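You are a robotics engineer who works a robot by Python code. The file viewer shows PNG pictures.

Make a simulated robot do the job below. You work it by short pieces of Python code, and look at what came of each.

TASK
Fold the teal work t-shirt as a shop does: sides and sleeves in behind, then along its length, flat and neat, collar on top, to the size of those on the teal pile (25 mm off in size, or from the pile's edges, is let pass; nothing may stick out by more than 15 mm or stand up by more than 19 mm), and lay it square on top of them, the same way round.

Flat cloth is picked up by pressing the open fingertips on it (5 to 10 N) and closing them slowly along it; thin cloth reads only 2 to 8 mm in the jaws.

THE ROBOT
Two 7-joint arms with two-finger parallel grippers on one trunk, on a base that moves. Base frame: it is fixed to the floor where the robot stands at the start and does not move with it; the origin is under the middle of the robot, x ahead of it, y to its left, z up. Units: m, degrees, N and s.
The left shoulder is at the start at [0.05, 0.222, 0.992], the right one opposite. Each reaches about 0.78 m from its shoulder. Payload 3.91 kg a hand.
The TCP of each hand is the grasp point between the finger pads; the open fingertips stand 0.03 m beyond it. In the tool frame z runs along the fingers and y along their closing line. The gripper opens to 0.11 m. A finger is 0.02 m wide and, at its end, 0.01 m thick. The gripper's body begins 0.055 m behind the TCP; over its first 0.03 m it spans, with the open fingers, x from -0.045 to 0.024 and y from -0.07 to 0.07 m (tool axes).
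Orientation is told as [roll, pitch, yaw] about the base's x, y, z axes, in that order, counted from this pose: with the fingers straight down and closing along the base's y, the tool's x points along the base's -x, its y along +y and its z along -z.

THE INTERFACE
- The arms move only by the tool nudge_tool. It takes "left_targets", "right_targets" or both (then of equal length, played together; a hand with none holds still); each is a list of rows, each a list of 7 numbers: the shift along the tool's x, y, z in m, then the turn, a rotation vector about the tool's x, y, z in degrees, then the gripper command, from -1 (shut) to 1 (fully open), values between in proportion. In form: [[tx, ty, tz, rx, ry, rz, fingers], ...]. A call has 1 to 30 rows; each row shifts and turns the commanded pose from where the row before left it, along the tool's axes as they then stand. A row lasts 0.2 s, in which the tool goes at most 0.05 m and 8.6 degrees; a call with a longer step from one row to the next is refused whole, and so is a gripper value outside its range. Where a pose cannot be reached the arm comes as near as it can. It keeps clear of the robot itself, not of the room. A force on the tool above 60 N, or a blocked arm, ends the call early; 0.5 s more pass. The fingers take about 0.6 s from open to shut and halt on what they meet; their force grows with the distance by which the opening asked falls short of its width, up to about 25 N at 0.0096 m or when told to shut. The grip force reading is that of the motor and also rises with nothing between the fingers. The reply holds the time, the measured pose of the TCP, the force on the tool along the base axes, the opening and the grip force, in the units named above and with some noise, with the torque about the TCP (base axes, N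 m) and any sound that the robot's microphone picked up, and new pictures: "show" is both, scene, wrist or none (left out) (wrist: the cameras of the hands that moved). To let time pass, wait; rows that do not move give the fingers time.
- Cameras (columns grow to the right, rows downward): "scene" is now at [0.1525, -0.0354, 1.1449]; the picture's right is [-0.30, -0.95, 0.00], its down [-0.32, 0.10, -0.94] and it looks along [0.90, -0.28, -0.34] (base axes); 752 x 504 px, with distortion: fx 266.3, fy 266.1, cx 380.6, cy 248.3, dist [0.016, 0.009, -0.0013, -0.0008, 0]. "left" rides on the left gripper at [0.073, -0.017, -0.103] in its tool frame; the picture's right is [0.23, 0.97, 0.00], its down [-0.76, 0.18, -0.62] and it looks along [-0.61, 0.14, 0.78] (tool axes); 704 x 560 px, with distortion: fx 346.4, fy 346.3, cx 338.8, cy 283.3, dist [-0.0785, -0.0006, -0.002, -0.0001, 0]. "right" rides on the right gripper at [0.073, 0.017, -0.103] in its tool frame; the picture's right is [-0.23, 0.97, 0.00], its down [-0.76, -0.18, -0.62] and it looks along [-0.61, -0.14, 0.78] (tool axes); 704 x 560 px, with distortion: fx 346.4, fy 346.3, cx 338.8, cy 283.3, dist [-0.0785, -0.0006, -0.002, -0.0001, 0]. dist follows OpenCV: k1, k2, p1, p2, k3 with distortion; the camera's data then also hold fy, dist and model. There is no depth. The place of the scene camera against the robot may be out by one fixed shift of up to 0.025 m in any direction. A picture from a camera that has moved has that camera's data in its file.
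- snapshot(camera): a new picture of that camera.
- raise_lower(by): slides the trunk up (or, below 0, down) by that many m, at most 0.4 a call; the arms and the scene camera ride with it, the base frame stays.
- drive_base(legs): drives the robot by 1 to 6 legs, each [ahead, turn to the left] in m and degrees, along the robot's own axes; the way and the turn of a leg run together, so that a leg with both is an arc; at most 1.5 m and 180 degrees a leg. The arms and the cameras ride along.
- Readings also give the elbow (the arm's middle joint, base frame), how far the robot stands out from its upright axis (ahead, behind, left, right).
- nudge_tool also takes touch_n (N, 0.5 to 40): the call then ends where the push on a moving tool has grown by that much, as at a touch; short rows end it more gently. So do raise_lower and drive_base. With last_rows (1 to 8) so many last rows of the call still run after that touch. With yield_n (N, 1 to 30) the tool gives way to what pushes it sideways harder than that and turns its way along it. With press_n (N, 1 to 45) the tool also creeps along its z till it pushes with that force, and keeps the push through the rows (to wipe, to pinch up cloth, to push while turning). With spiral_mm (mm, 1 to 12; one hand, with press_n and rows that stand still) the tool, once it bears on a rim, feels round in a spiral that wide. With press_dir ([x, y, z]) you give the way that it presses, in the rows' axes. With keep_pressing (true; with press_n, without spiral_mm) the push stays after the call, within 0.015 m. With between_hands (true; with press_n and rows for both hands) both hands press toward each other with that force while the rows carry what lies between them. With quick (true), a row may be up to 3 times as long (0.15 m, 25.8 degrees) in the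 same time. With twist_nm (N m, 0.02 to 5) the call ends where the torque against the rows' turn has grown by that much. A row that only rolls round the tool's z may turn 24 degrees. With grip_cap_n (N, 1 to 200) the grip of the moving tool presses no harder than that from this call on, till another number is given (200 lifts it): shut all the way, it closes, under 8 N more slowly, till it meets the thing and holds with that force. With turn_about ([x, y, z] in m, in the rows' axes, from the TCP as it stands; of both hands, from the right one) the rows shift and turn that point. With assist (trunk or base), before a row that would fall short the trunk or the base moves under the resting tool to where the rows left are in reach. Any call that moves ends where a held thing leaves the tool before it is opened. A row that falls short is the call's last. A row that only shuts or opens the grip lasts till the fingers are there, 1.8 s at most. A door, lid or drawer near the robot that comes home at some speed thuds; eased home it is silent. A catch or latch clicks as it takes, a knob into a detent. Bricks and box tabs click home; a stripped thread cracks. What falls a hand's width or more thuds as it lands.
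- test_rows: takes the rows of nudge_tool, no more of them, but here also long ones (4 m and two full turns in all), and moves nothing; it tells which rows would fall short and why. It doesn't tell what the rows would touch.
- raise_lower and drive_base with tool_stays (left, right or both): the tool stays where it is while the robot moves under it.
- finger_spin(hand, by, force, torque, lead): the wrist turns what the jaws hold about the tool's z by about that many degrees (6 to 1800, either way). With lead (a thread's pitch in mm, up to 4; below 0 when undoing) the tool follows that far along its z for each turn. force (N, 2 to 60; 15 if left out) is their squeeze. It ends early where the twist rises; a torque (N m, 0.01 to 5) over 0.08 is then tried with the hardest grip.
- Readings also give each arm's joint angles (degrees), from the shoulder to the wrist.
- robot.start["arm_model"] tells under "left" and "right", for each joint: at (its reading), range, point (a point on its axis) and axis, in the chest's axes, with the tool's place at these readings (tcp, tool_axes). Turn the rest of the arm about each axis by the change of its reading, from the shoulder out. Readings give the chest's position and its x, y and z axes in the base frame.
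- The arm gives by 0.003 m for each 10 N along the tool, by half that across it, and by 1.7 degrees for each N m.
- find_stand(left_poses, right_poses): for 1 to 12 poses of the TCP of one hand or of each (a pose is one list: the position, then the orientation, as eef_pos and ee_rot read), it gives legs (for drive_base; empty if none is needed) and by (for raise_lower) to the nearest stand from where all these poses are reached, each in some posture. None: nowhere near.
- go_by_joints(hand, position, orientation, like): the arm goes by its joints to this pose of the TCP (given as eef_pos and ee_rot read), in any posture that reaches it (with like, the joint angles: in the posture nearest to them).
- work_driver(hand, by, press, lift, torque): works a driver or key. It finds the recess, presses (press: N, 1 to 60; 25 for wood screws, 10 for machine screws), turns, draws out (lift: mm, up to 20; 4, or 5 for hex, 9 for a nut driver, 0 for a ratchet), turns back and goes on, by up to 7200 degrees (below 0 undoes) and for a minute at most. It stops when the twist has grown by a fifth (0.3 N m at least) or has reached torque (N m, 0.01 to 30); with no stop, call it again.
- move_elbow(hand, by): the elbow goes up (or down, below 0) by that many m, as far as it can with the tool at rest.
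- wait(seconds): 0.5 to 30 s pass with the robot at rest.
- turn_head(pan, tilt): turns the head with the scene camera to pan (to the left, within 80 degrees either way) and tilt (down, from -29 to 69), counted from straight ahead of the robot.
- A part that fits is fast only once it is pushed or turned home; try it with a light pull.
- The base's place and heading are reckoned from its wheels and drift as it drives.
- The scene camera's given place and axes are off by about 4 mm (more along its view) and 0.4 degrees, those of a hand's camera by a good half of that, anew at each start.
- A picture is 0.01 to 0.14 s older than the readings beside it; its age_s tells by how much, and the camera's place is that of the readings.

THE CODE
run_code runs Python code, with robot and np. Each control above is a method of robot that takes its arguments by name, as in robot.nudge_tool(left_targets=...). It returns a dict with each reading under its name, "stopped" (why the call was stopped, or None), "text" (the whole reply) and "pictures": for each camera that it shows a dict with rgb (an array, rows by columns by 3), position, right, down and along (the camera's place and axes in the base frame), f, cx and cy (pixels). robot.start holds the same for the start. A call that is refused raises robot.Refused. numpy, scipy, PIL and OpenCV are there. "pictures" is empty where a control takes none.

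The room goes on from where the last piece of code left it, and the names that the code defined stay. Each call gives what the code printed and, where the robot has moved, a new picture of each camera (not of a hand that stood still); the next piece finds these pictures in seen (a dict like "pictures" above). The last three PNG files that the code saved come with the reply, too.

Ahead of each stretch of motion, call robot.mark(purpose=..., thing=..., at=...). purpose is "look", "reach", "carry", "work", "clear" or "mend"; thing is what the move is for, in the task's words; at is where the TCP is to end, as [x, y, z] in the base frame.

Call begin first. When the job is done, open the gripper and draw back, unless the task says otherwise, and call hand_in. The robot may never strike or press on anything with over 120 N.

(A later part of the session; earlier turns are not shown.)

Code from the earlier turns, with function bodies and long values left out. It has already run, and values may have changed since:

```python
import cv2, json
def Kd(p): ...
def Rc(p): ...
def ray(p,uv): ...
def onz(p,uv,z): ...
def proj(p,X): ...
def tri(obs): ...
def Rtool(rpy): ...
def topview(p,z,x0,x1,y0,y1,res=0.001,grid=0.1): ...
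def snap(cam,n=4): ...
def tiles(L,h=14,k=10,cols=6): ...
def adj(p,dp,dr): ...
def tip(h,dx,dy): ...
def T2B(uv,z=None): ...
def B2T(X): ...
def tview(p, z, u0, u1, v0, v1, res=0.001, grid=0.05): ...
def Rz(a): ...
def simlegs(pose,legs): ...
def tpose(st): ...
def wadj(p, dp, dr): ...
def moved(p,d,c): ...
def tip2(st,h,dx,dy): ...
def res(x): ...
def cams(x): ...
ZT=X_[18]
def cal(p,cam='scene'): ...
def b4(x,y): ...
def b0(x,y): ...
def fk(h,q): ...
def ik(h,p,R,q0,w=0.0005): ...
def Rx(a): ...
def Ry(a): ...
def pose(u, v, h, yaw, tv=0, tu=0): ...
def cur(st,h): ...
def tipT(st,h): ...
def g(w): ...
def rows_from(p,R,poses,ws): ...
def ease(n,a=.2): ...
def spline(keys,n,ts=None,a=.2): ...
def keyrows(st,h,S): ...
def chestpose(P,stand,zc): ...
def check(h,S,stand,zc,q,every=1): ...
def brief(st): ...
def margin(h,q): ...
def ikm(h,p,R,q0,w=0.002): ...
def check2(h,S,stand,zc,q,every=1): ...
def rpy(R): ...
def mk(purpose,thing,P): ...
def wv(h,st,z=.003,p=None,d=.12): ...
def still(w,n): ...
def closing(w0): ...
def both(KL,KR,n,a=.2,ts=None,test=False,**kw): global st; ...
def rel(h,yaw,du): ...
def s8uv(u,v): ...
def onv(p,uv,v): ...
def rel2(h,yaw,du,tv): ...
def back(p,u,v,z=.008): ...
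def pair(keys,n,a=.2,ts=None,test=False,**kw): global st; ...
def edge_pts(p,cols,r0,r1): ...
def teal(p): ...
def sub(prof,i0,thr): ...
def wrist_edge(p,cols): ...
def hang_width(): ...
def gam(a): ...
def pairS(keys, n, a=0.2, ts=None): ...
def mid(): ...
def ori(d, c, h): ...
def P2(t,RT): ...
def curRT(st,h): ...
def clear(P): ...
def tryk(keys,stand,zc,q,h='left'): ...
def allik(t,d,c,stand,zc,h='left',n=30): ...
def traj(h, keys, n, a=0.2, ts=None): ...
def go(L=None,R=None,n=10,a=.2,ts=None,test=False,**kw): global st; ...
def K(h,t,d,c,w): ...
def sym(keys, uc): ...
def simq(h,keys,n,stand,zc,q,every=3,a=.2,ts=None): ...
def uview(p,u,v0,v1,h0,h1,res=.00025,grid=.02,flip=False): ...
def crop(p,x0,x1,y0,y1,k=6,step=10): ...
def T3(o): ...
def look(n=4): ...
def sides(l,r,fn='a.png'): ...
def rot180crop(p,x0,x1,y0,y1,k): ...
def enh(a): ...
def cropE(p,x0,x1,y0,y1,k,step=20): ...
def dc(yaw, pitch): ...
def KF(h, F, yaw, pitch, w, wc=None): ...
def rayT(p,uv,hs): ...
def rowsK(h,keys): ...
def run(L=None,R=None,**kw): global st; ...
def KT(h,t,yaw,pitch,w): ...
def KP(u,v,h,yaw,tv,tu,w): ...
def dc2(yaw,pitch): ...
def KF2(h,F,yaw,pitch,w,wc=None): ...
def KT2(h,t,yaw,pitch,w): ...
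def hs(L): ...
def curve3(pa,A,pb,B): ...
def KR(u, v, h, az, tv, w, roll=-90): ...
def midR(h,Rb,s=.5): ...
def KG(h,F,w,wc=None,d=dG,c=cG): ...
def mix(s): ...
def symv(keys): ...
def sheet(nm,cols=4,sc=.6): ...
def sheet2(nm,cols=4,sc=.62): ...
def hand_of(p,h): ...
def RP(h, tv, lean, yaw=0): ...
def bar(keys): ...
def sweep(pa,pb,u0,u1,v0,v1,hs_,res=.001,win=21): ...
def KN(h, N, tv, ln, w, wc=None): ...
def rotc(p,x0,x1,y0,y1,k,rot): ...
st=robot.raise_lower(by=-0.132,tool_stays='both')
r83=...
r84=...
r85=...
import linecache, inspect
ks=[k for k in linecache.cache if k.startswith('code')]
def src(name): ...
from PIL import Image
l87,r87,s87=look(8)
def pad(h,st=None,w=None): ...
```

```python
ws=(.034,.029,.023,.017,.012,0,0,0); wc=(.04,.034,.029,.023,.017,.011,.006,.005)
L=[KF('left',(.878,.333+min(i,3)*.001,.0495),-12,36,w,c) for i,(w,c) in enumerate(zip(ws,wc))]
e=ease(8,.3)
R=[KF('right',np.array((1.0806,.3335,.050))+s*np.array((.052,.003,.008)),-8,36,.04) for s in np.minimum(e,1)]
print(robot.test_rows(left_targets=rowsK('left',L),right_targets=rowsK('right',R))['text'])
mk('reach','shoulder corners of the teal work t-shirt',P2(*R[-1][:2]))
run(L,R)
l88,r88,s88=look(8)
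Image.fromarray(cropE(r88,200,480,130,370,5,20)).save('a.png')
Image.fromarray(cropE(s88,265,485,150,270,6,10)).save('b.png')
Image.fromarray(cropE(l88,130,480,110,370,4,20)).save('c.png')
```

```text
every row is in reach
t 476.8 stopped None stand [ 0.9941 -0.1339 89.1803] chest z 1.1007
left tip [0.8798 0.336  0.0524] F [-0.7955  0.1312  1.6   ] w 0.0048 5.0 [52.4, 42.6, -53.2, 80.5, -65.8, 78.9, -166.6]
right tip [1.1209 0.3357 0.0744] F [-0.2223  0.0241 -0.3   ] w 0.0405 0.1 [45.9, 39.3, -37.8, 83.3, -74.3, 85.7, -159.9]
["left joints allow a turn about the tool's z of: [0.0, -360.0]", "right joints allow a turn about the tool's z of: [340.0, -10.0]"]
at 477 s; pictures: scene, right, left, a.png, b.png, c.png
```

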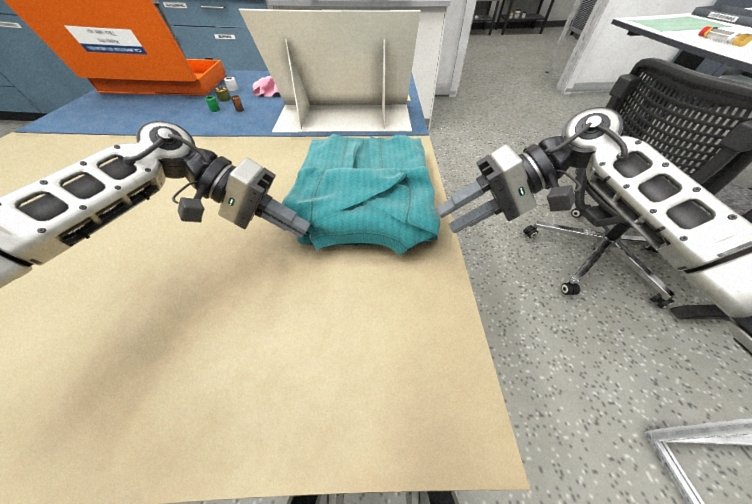

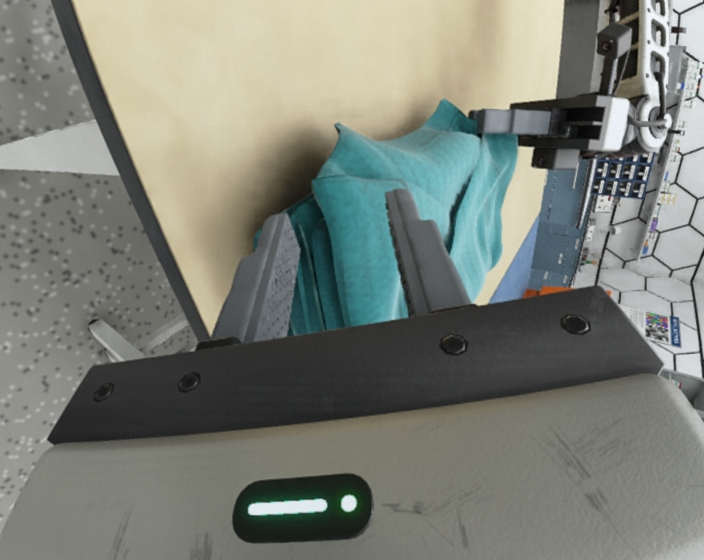

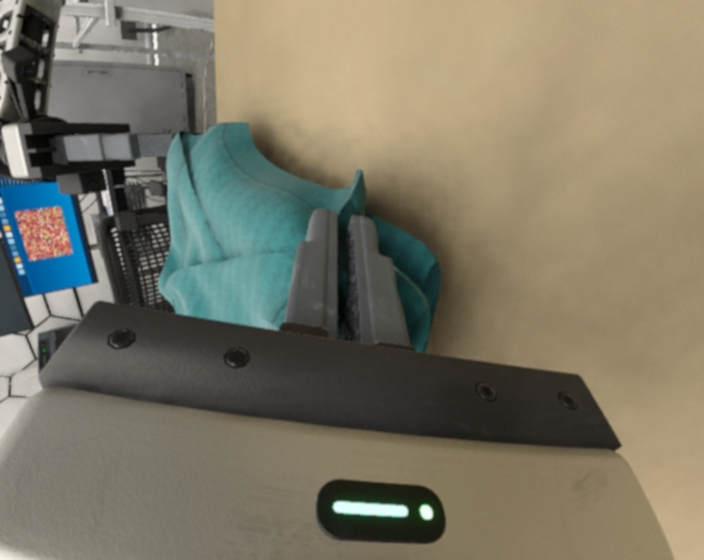

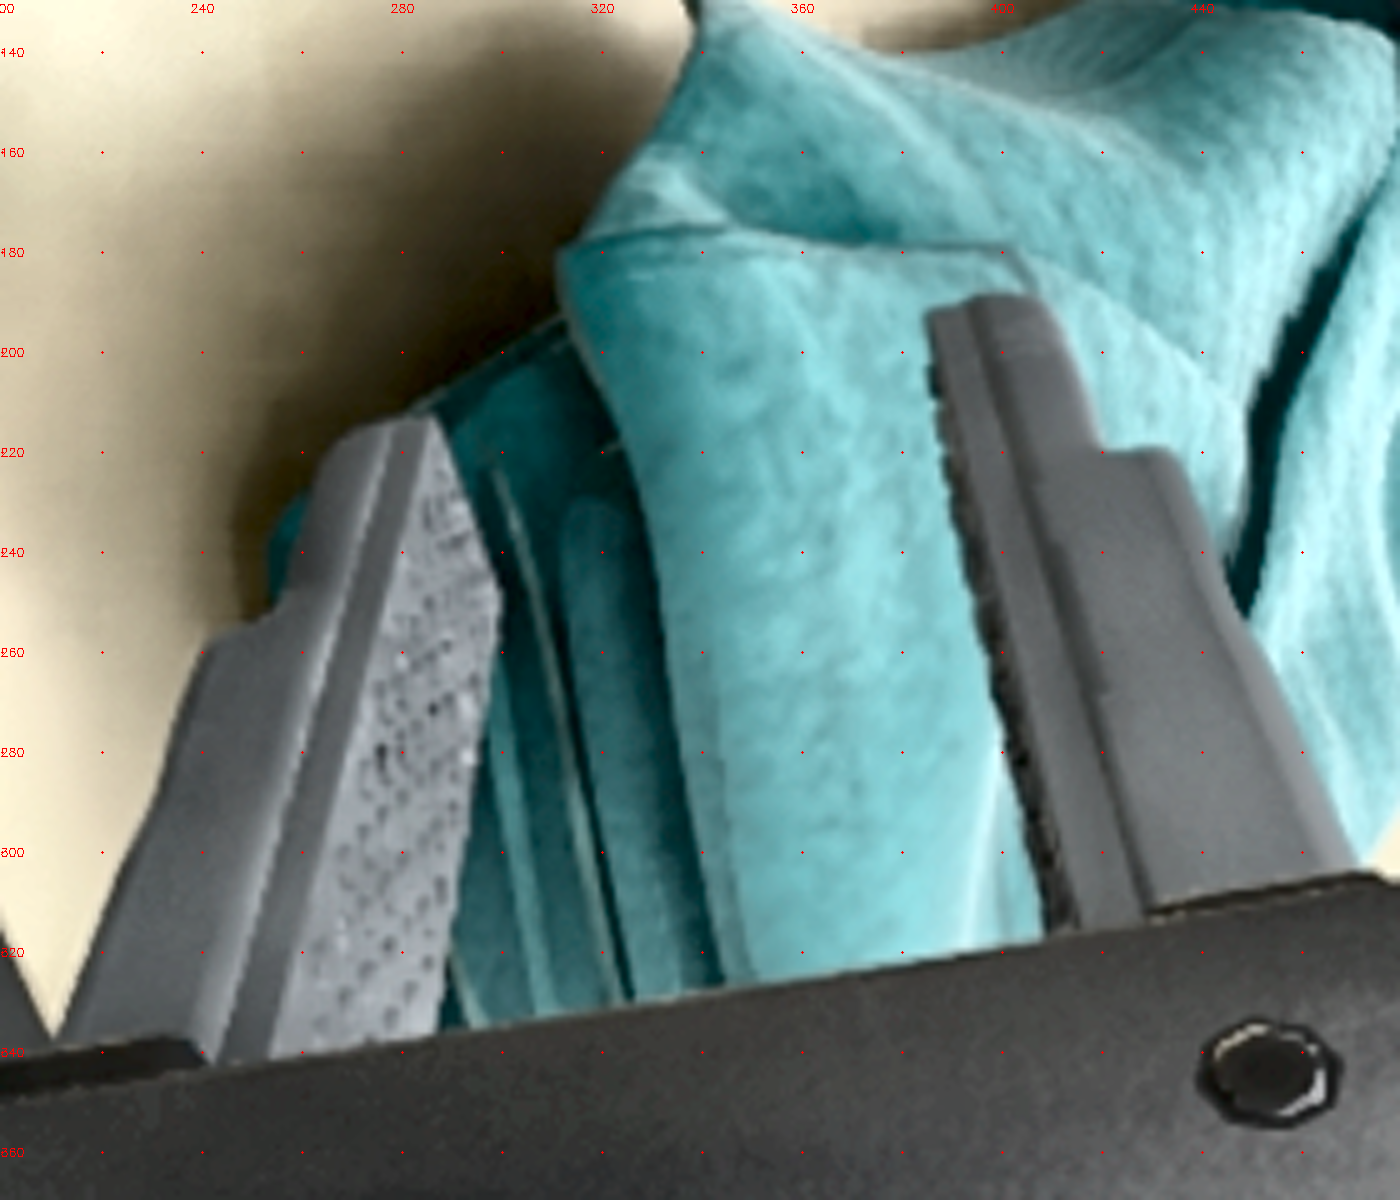

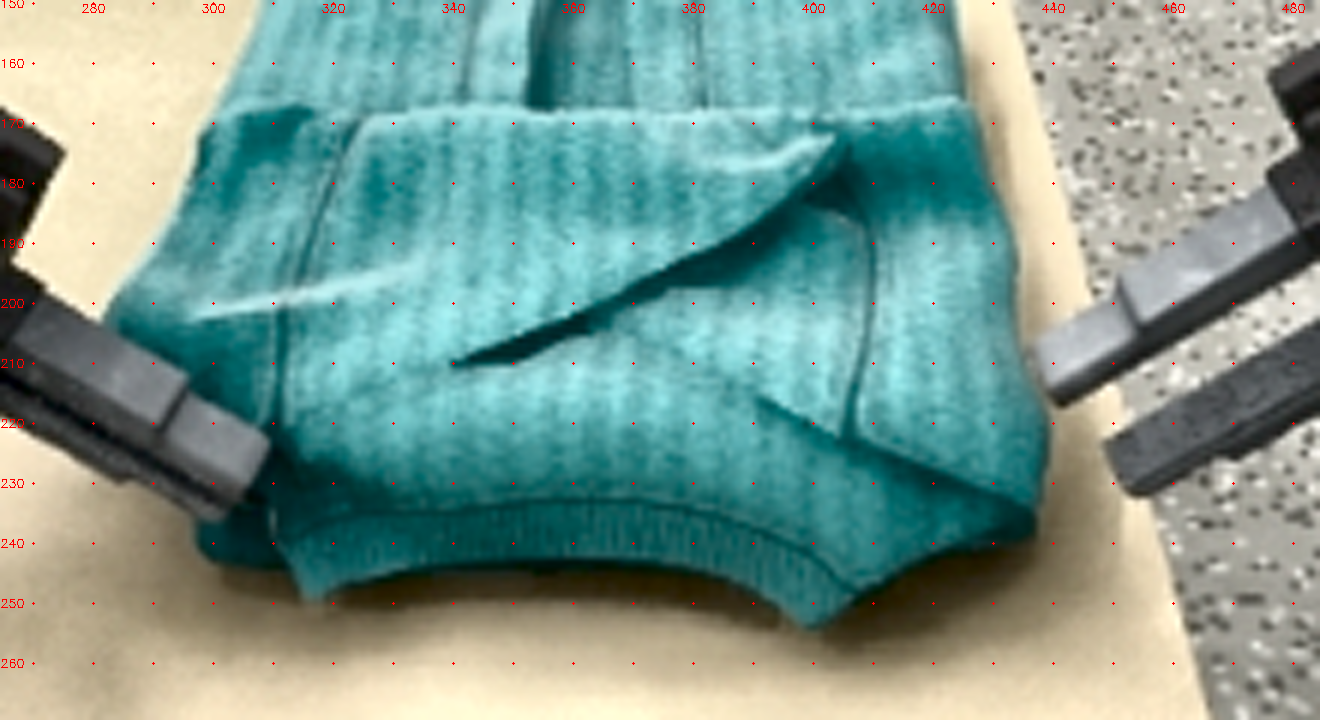

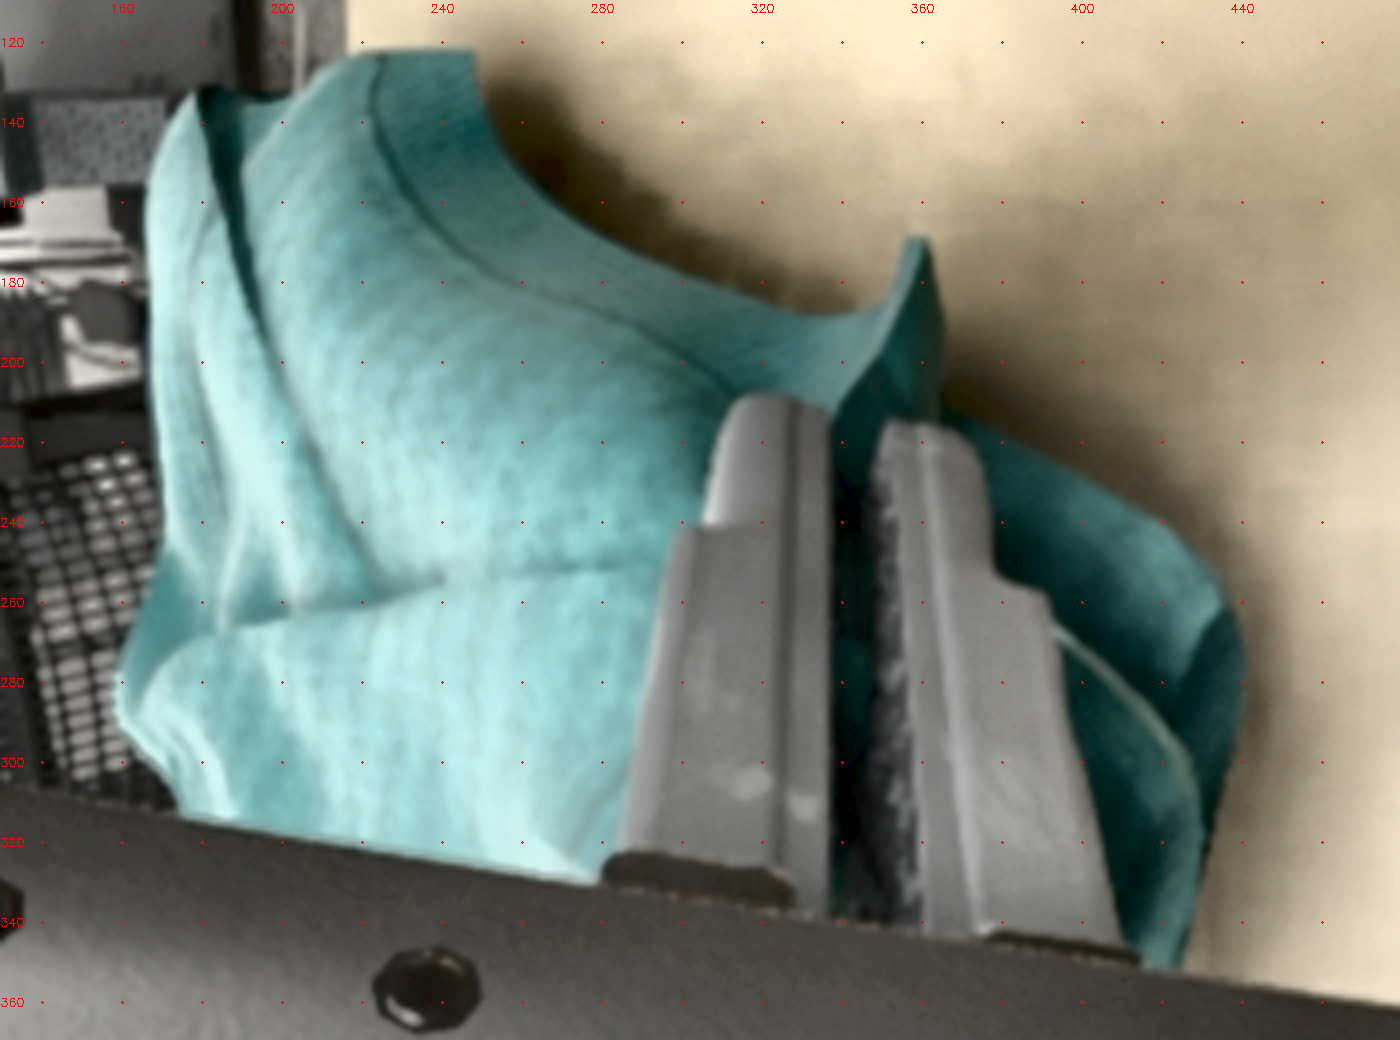

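```python
print('R corner',T3([(r88,(312,181)),(s88,(437,236))]))
print('R collar tip',T3([(r88,(336,123)),(s88,(399.5,254))]),T3([(l88,(247,122)),(s88,(399.5,254))]))
print('R neck',T3([(r88,(339,134)),(s88,(408,248))]))
print('R seam top',T3([(r88,(402,178.5)),(s88,(406,222.5))]))
a=uview(r88,1.105,0.28,0.42,-0.005,0.10,res=.00012,grid=.01)
Image.fromarray(enh(a)).save('a.png')
Image.fromarray(enh(gam(tview(s88,ZT+0.055,0.80,1.2,0.26,0.72,res=0.0005,grid=.02)))).save('b.png')
Image.fromarray(cropE(r88,240,420,100,340,5,10)).save('c.png')
for uv in [(312,181),(320,200),(328,225),(333,260),(338,295),(345,325),(313,232),(298,224),(312,194),(255,240)]:
    r=ray(r88,[uv])[0]; o=np.array(r88['position']); 
    O=B2T(o)-[0,0,ZT]; D=B2T(o+r)-B2T(o)
    print(uv,[np.round(O+D*(u-O[0])/D[0],3).tolist() for u in (1.10,1.11,1.12)])
```

```text
R corner (array([1.1077, 0.3238, 0.0507]), [0.0006, 0.0006])
R collar tip (array([1.0436, 0.3091, 0.0195]), [0.0001, 0.0001]) (array([1.0436, 0.3087, 0.0201]), [0.0002, 0.0002])
R neck (array([1.0581, 0.3128, 0.0319]), [0.0003, 0.0003])
R seam top (array([1.0538, 0.3386, 0.0692]), [0.0004, 0.0004])
(312, 181) [[1.1, 0.327, 0.044], [1.11, 0.323, 0.053], [1.12, 0.32, 0.063]]
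(320, 200) [[1.1, 0.337, 0.047], [1.11, 0.332, 0.056], [1.12, 0.328, 0.066]]
(328, 225) [[1.1, 0.351, 0.049], [1.11, 0.345, 0.059], [1.12, 0.339, 0.068]]
(333, 260) [[1.1, 0.372, 0.049], [1.11, 0.365, 0.058], [1.12, 0.358, 0.067]]
(338, 295) [[1.1, 0.397, 0.048], [1.11, 0.387, 0.057], [1.12, 0.378, 0.066]]
(345, 325) [[1.1, 0.42, 0.049], [1.11, 0.409, 0.058], [1.12, 0.398, 0.067]]
(313, 232) [[1.1, 0.357, 0.037], [1.11, 0.35, 0.047], [1.12, 0.344, 0.058]]
(298, 224) [[1.1, 0.353, 0.027], [1.11, 0.347, 0.038], [1.12, 0.342, 0.049]]
(312, 194) [[1.1, 0.334, 0.042], [1.11, 0.33, 0.052], [1.12, 0.326, 0.062]]
(255, 240) [[1.1, 0.371, -0.019], [1.11, 0.364, -0.005], [1.12, 0.357, 0.01]]
at 477 s; pictures: a.png, b.png, c.png
```

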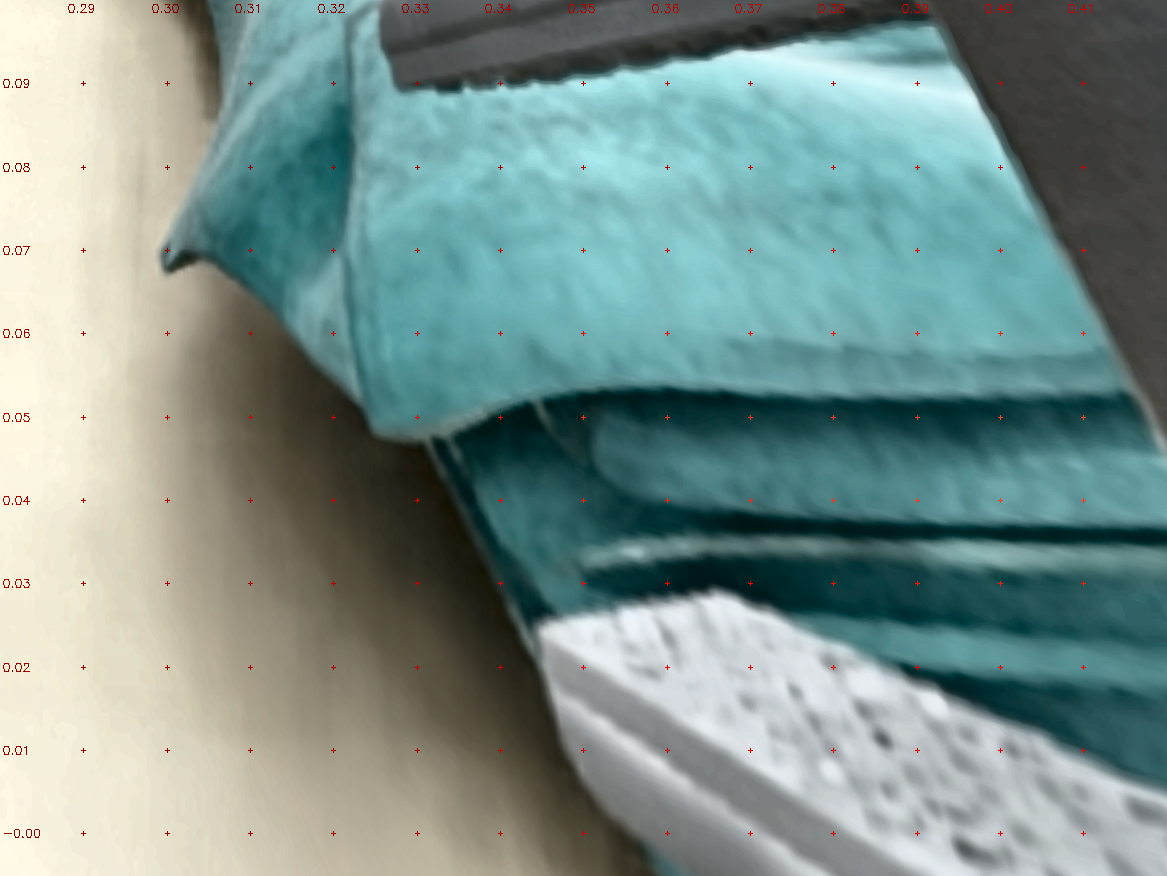

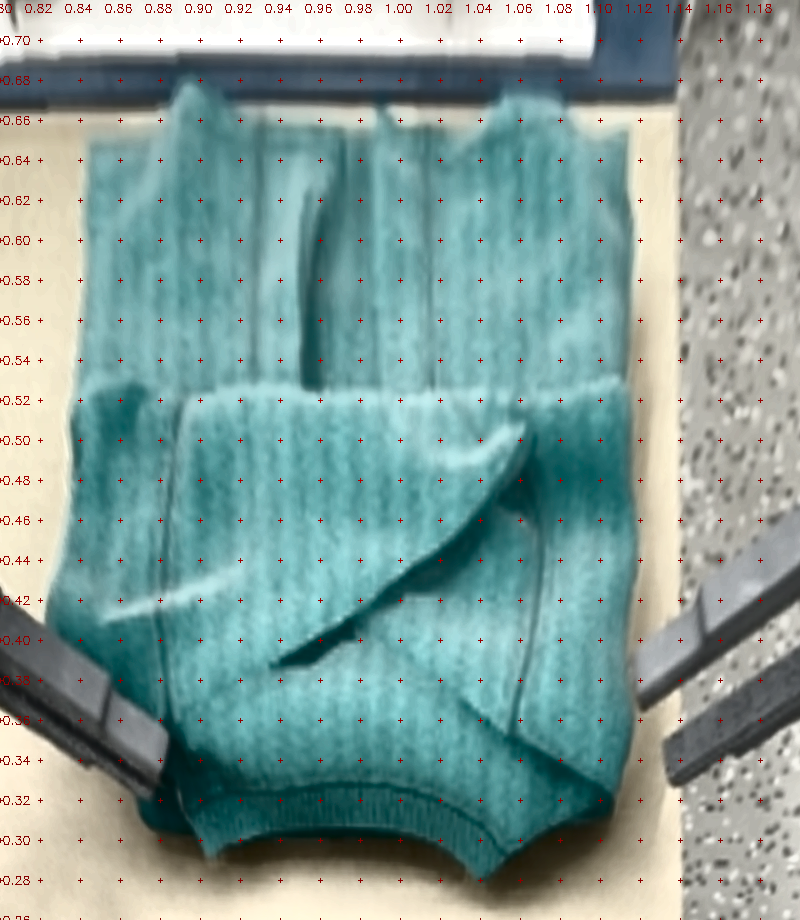

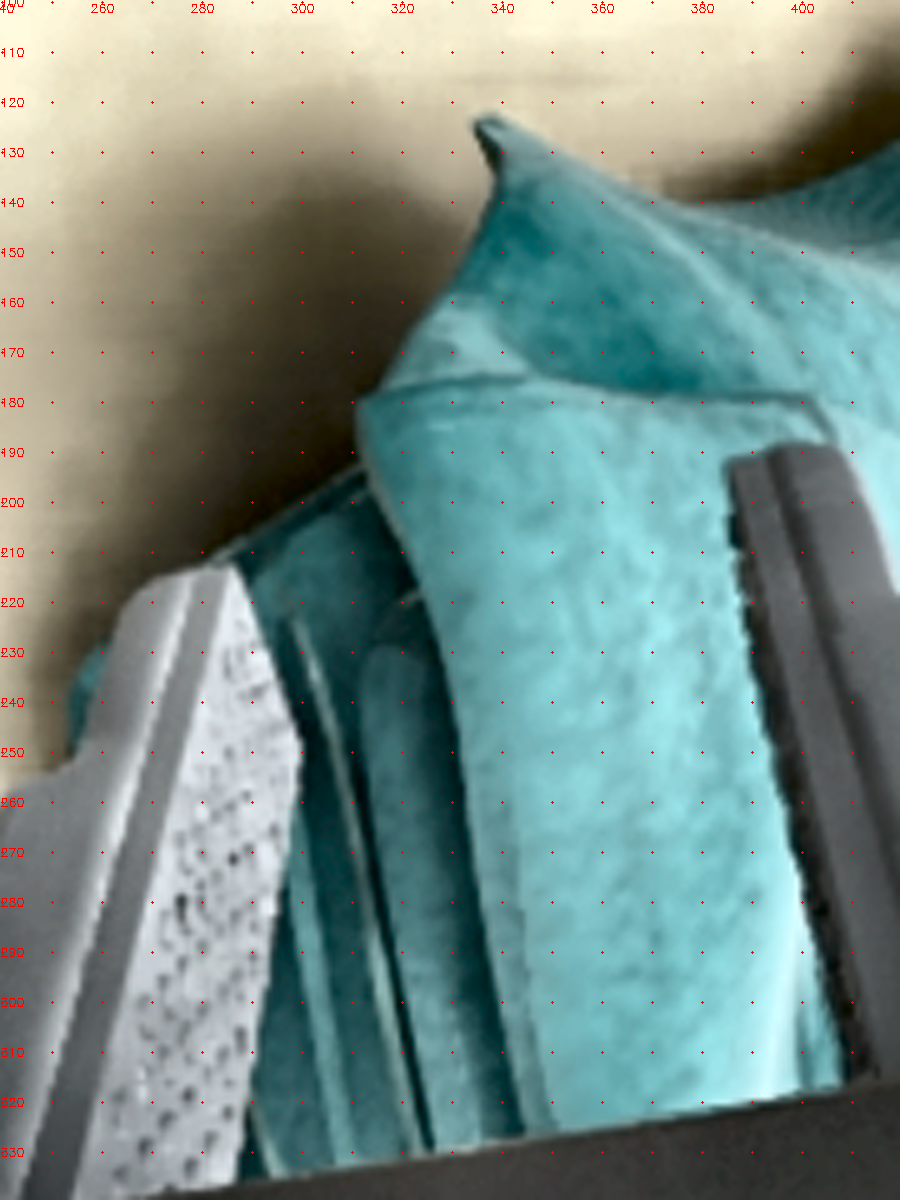

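```python
print('pile corner',T3([(r87,(186,294)),(r88,(253.5,240))]))
print('pile corner',T3([(r87,(186,294)),(s87,(437,238))]))
print('rim start',T3([(r87,(227,270)),(r88,(298,224))]))
Image.fromarray(hs([cropE(p,170,400,140,370,3,20) for p in (r83,r85)])).save('a.png')
# plane sweep views of the right side of the pile, from r88
Image.fromarray(np.hstack([enh(uview(p,1.107,0.30,0.40,-0.005,0.08,res=.00014,grid=.01)) for p in (r87,r88)])).save('b.png')
Image.fromarray(np.hstack([enh(uview(p,u,0.30,0.42,-0.005,0.08,res=.00016,grid=.01)) for p,u in ((r83,1.13),(r85,1.107))])).save('c.png')
```

```text
pile corner (array([1.1183, 0.3578, 0.0058]), [0.0004, 0.0004])
pile corner (array([1.1195, 0.3558, 0.009 ]), [0.0003, 0.0003])
rim start (array([1.107 , 0.3466, 0.0327]), [0.0029, 0.0029])
at 477 s; pictures: a.png, b.png, c.png
```

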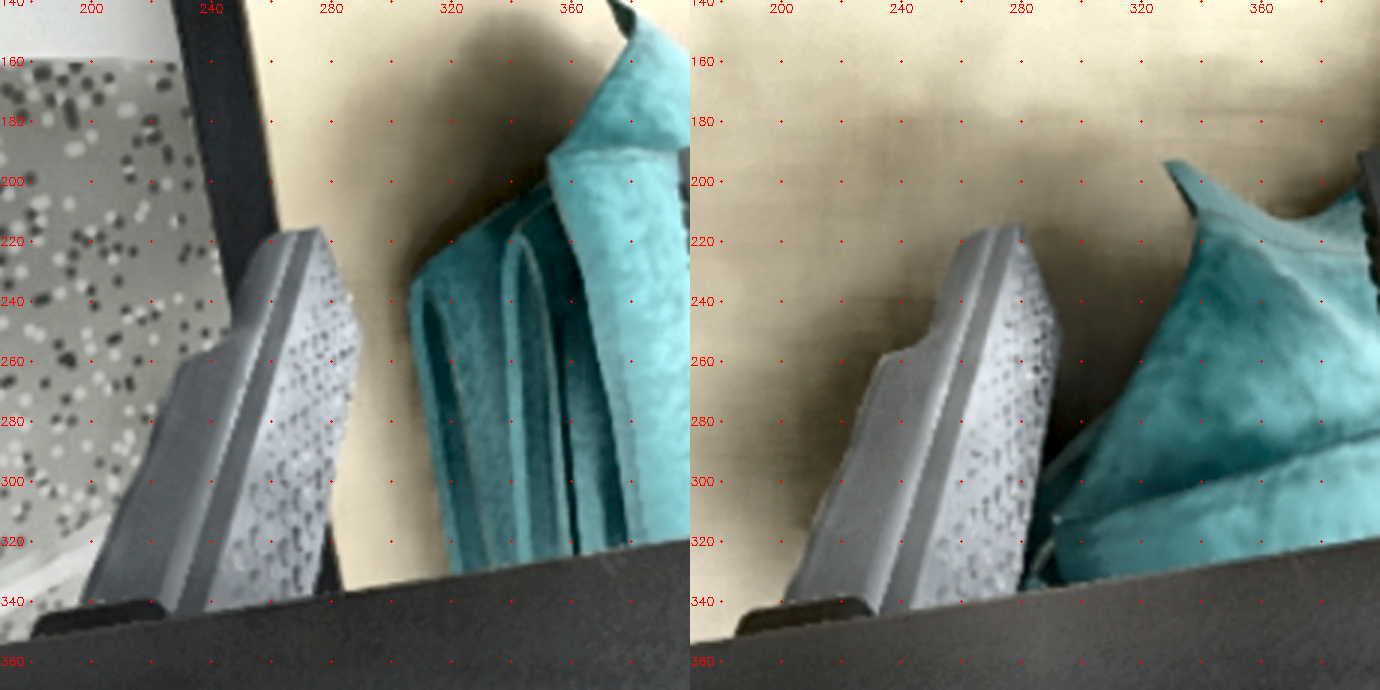

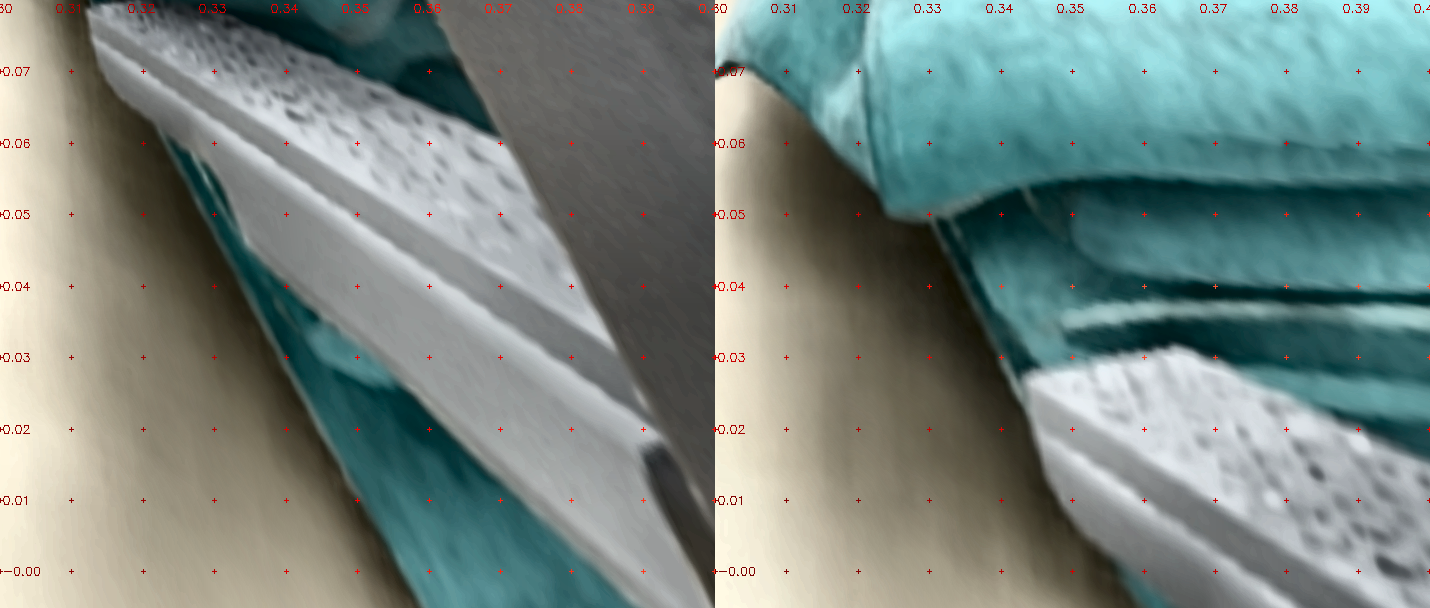

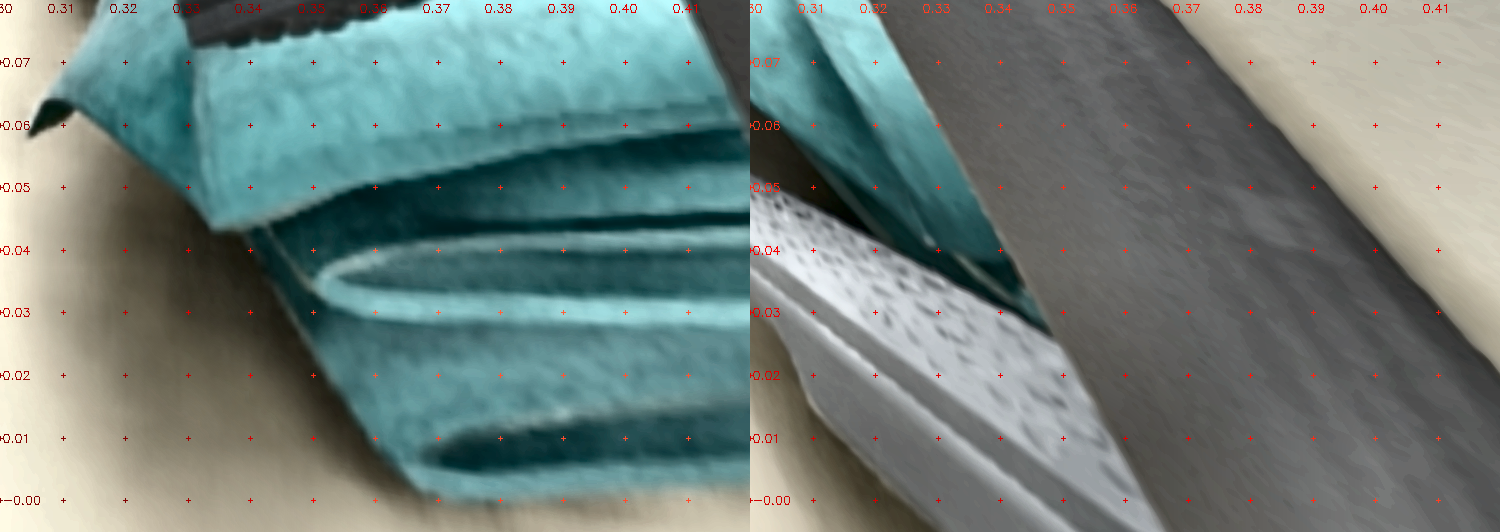

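```python
L=[KF('left',(.876,.306,.06),-9,36,0,.005)]
R=[KF('right',(1.135,.318,.052),-6,36,.044)]
t=go(L,R,n=8,a=.3,test=True); print(t)
if 'every row' in t:
    mk('work','shoulder part of the teal work t-shirt',P2(*L[-1][:2]))
    go(L,R,n=8,a=.3)
    l89,r89,s89=look(8)
    Image.fromarray(cropE(r89,200,480,130,370,5,10)).save('a.png')
    Image.fromarray(cropE(s89,255,485,125,285,6,10)).save('b.png')
```

```text
left_targets max step 0.006 0.5
right_targets max step 0.003 0.3
every row is in reach
t 479.1 stopped None stand [ 0.9941 -0.1339 89.1803] chest z 1.1007
left tip [0.8779 0.3059 0.062 ] F [-1.3231 -0.1715  1.9   ] w 0.0048 5.4 [48.5, 49.2, -51.7, 92.6, -65.7, 73.4, -160.5]
right tip [1.1223 0.3164 0.07  ] F [0.  0.  2.3] w 0.0436 0.0 [41.8, 42.6, -36.7, 89.9, -74.1, 82.7, -157.6]
["left joints allow a turn about the tool's z of: [10.0, -360.0]", "right joints allow a turn about the tool's z of: [340.0, -10.0]"]
at 479 s; pictures: scene, right, left, a.png, b.png
```

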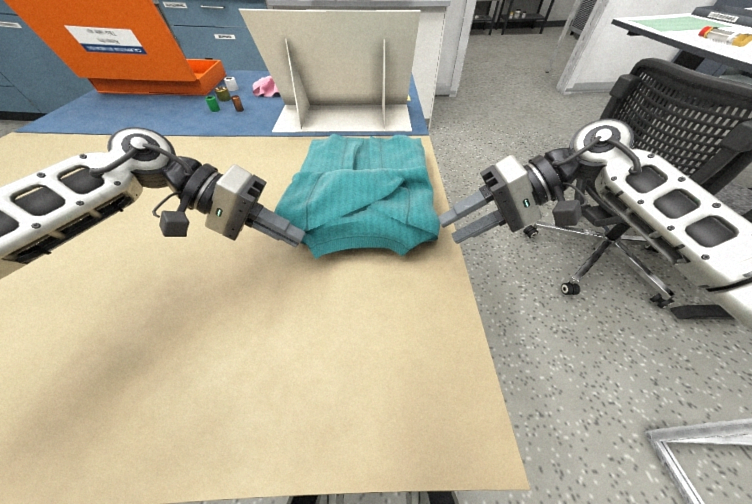

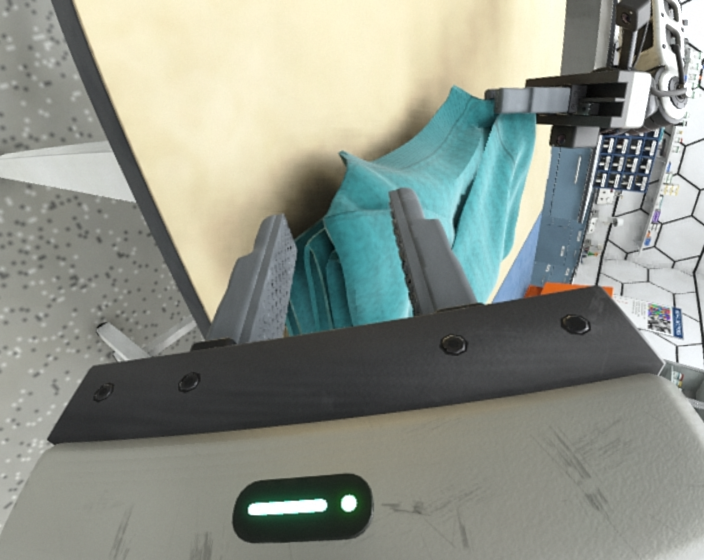

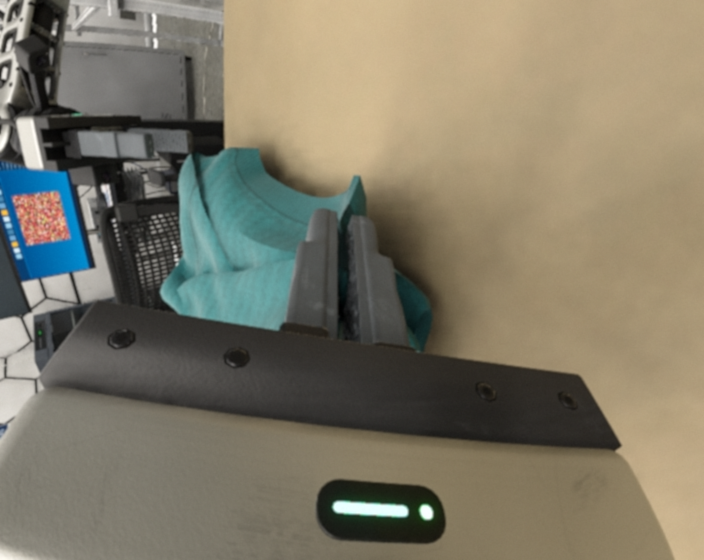

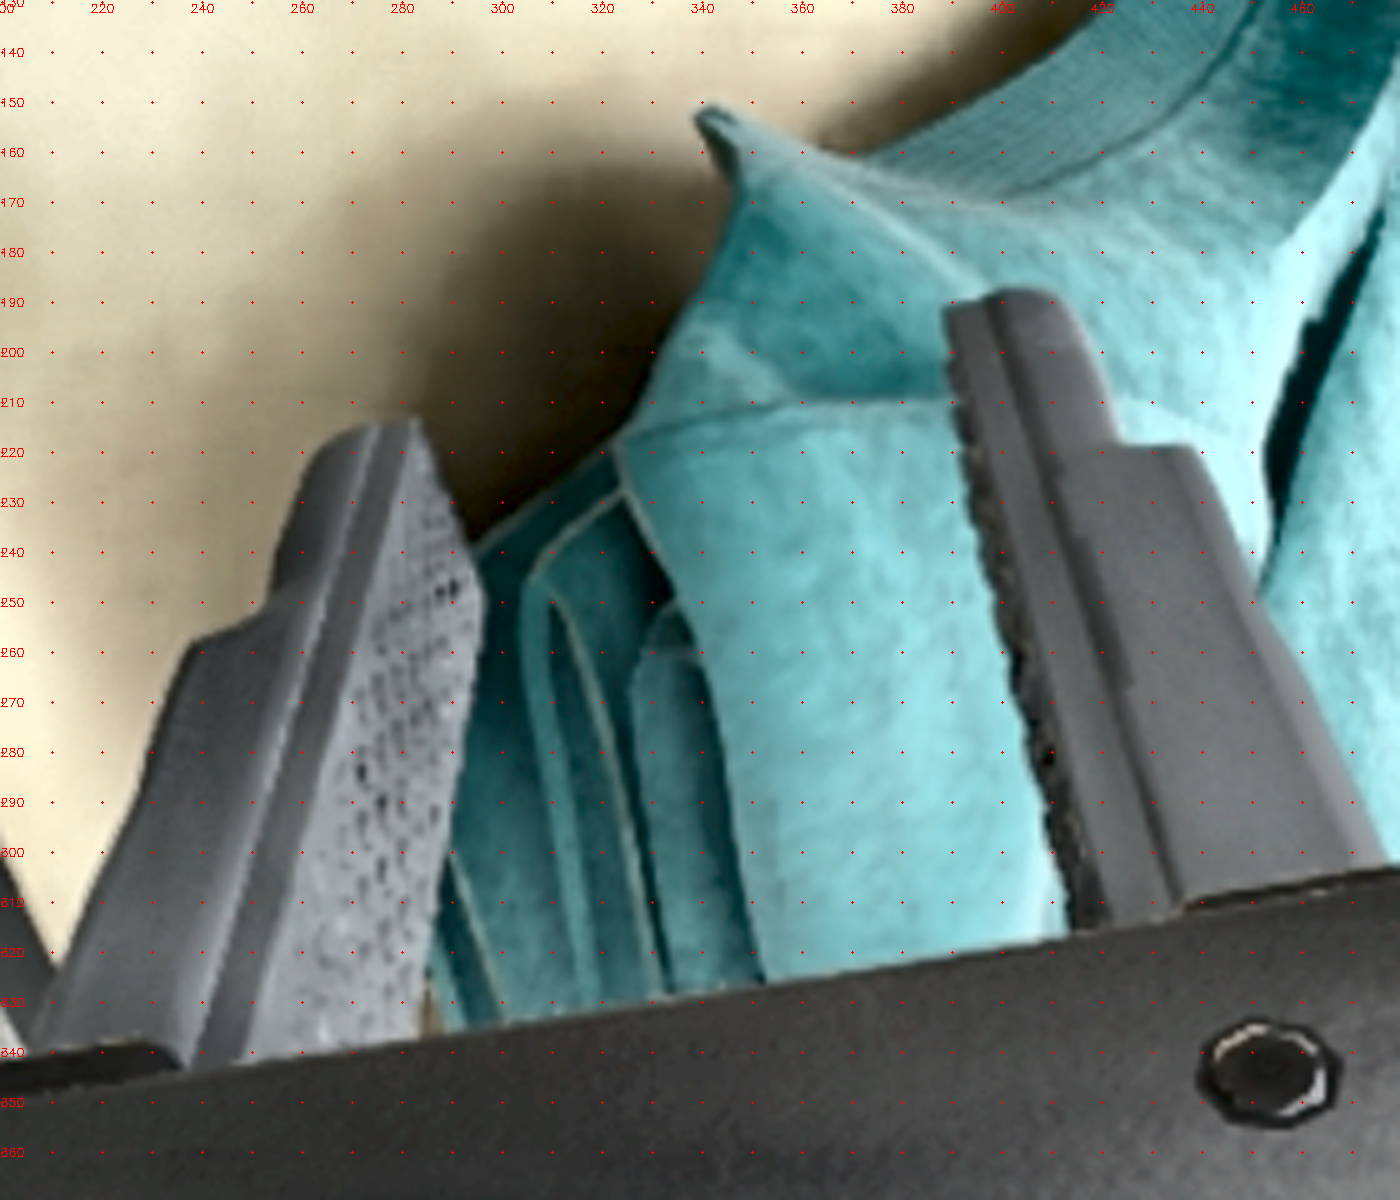

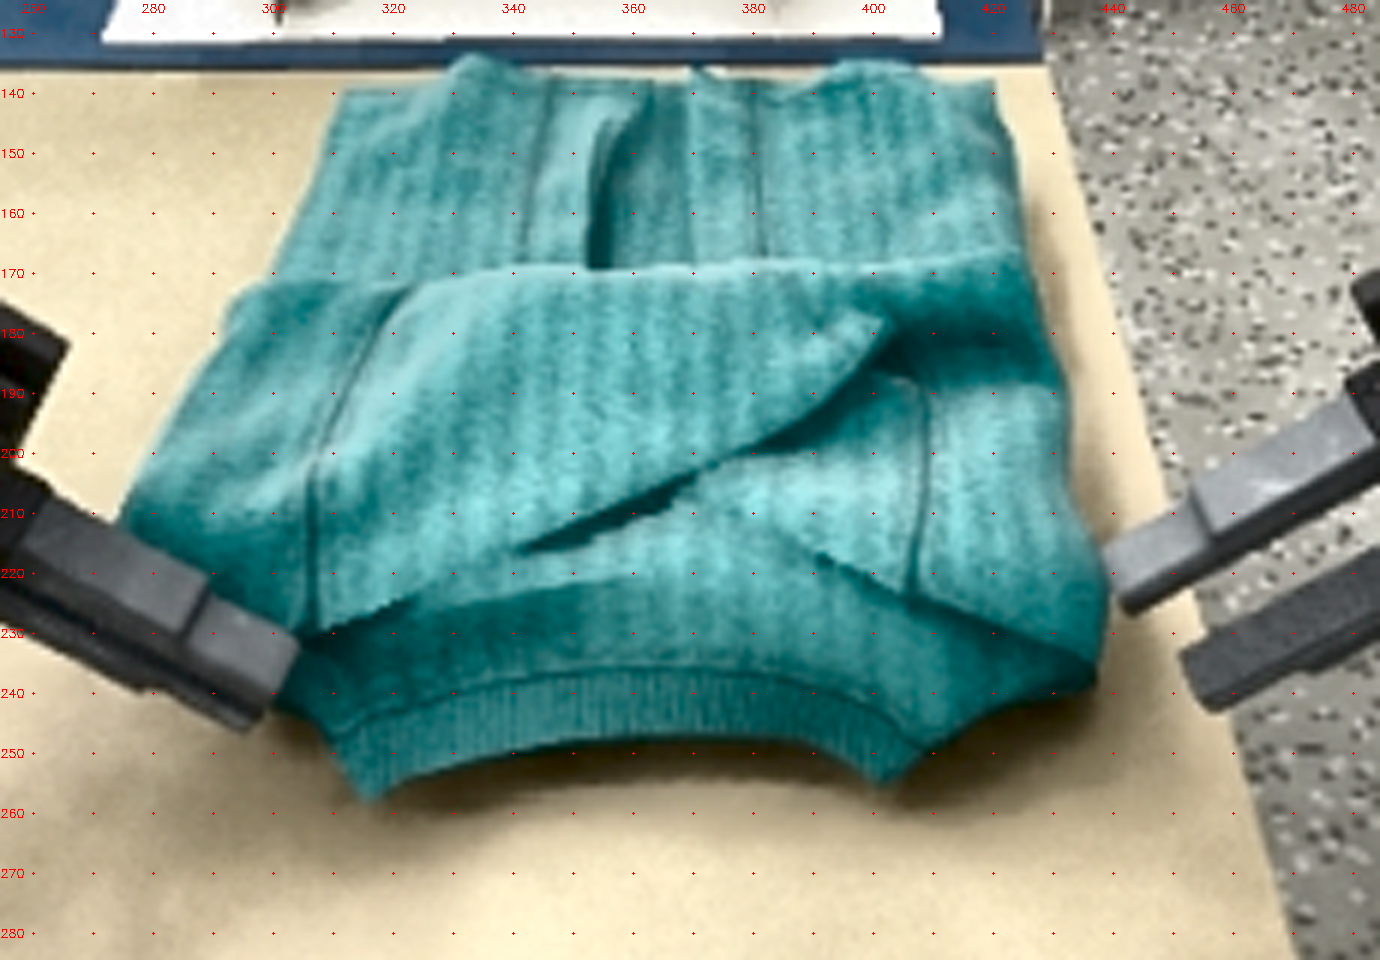

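```python
print('R corner',T3([(r89,(323,218)),(s89,(437.3,237))]))
print('R collar tip',T3([(r89,(339,152)),(s89,(402,255.5))]))
print('R edge',T3([(r89,(338,190)),(s89,(423,242))]))
print('R seam top',T3([(r89,(410,209)),(s89,(406.5,225))]))
print('top nose',T3([(r89,(309,247)),(r88,(298,223))]), T3([(r89,(306,243)),(r87,(227,268))]))
Image.fromarray(np.hstack([enh(uview(p,1.107,0.30,0.40,-0.005,0.08,res=.00014,grid=.01)) for p in (r88,r89)])).save('b.png')
Image.fromarray(hs([cropE(p,220,400,200,360,4,20) for p in (r84,r85)])).save('a.png')
```

```text
R corner (array([1.1086, 0.3238, 0.0483]), [0.0008, 0.0008])
R collar tip (array([1.0481, 0.3086, 0.0164]), [0.0005, 0.0005])
R edge (array([1.0841, 0.319 , 0.0406]), [0.0005, 0.0005])
R seam top (array([1.0547, 0.3379, 0.0669]), [0.0025, 0.0025])
top nose (array([1.0797, 0.3644, 0.0038]), [0.0005, 0.0005]) (array([1.1055, 0.3441, 0.0291]), [0.0003, 0.0003])
at 479 s; pictures: b.png, a.png
```

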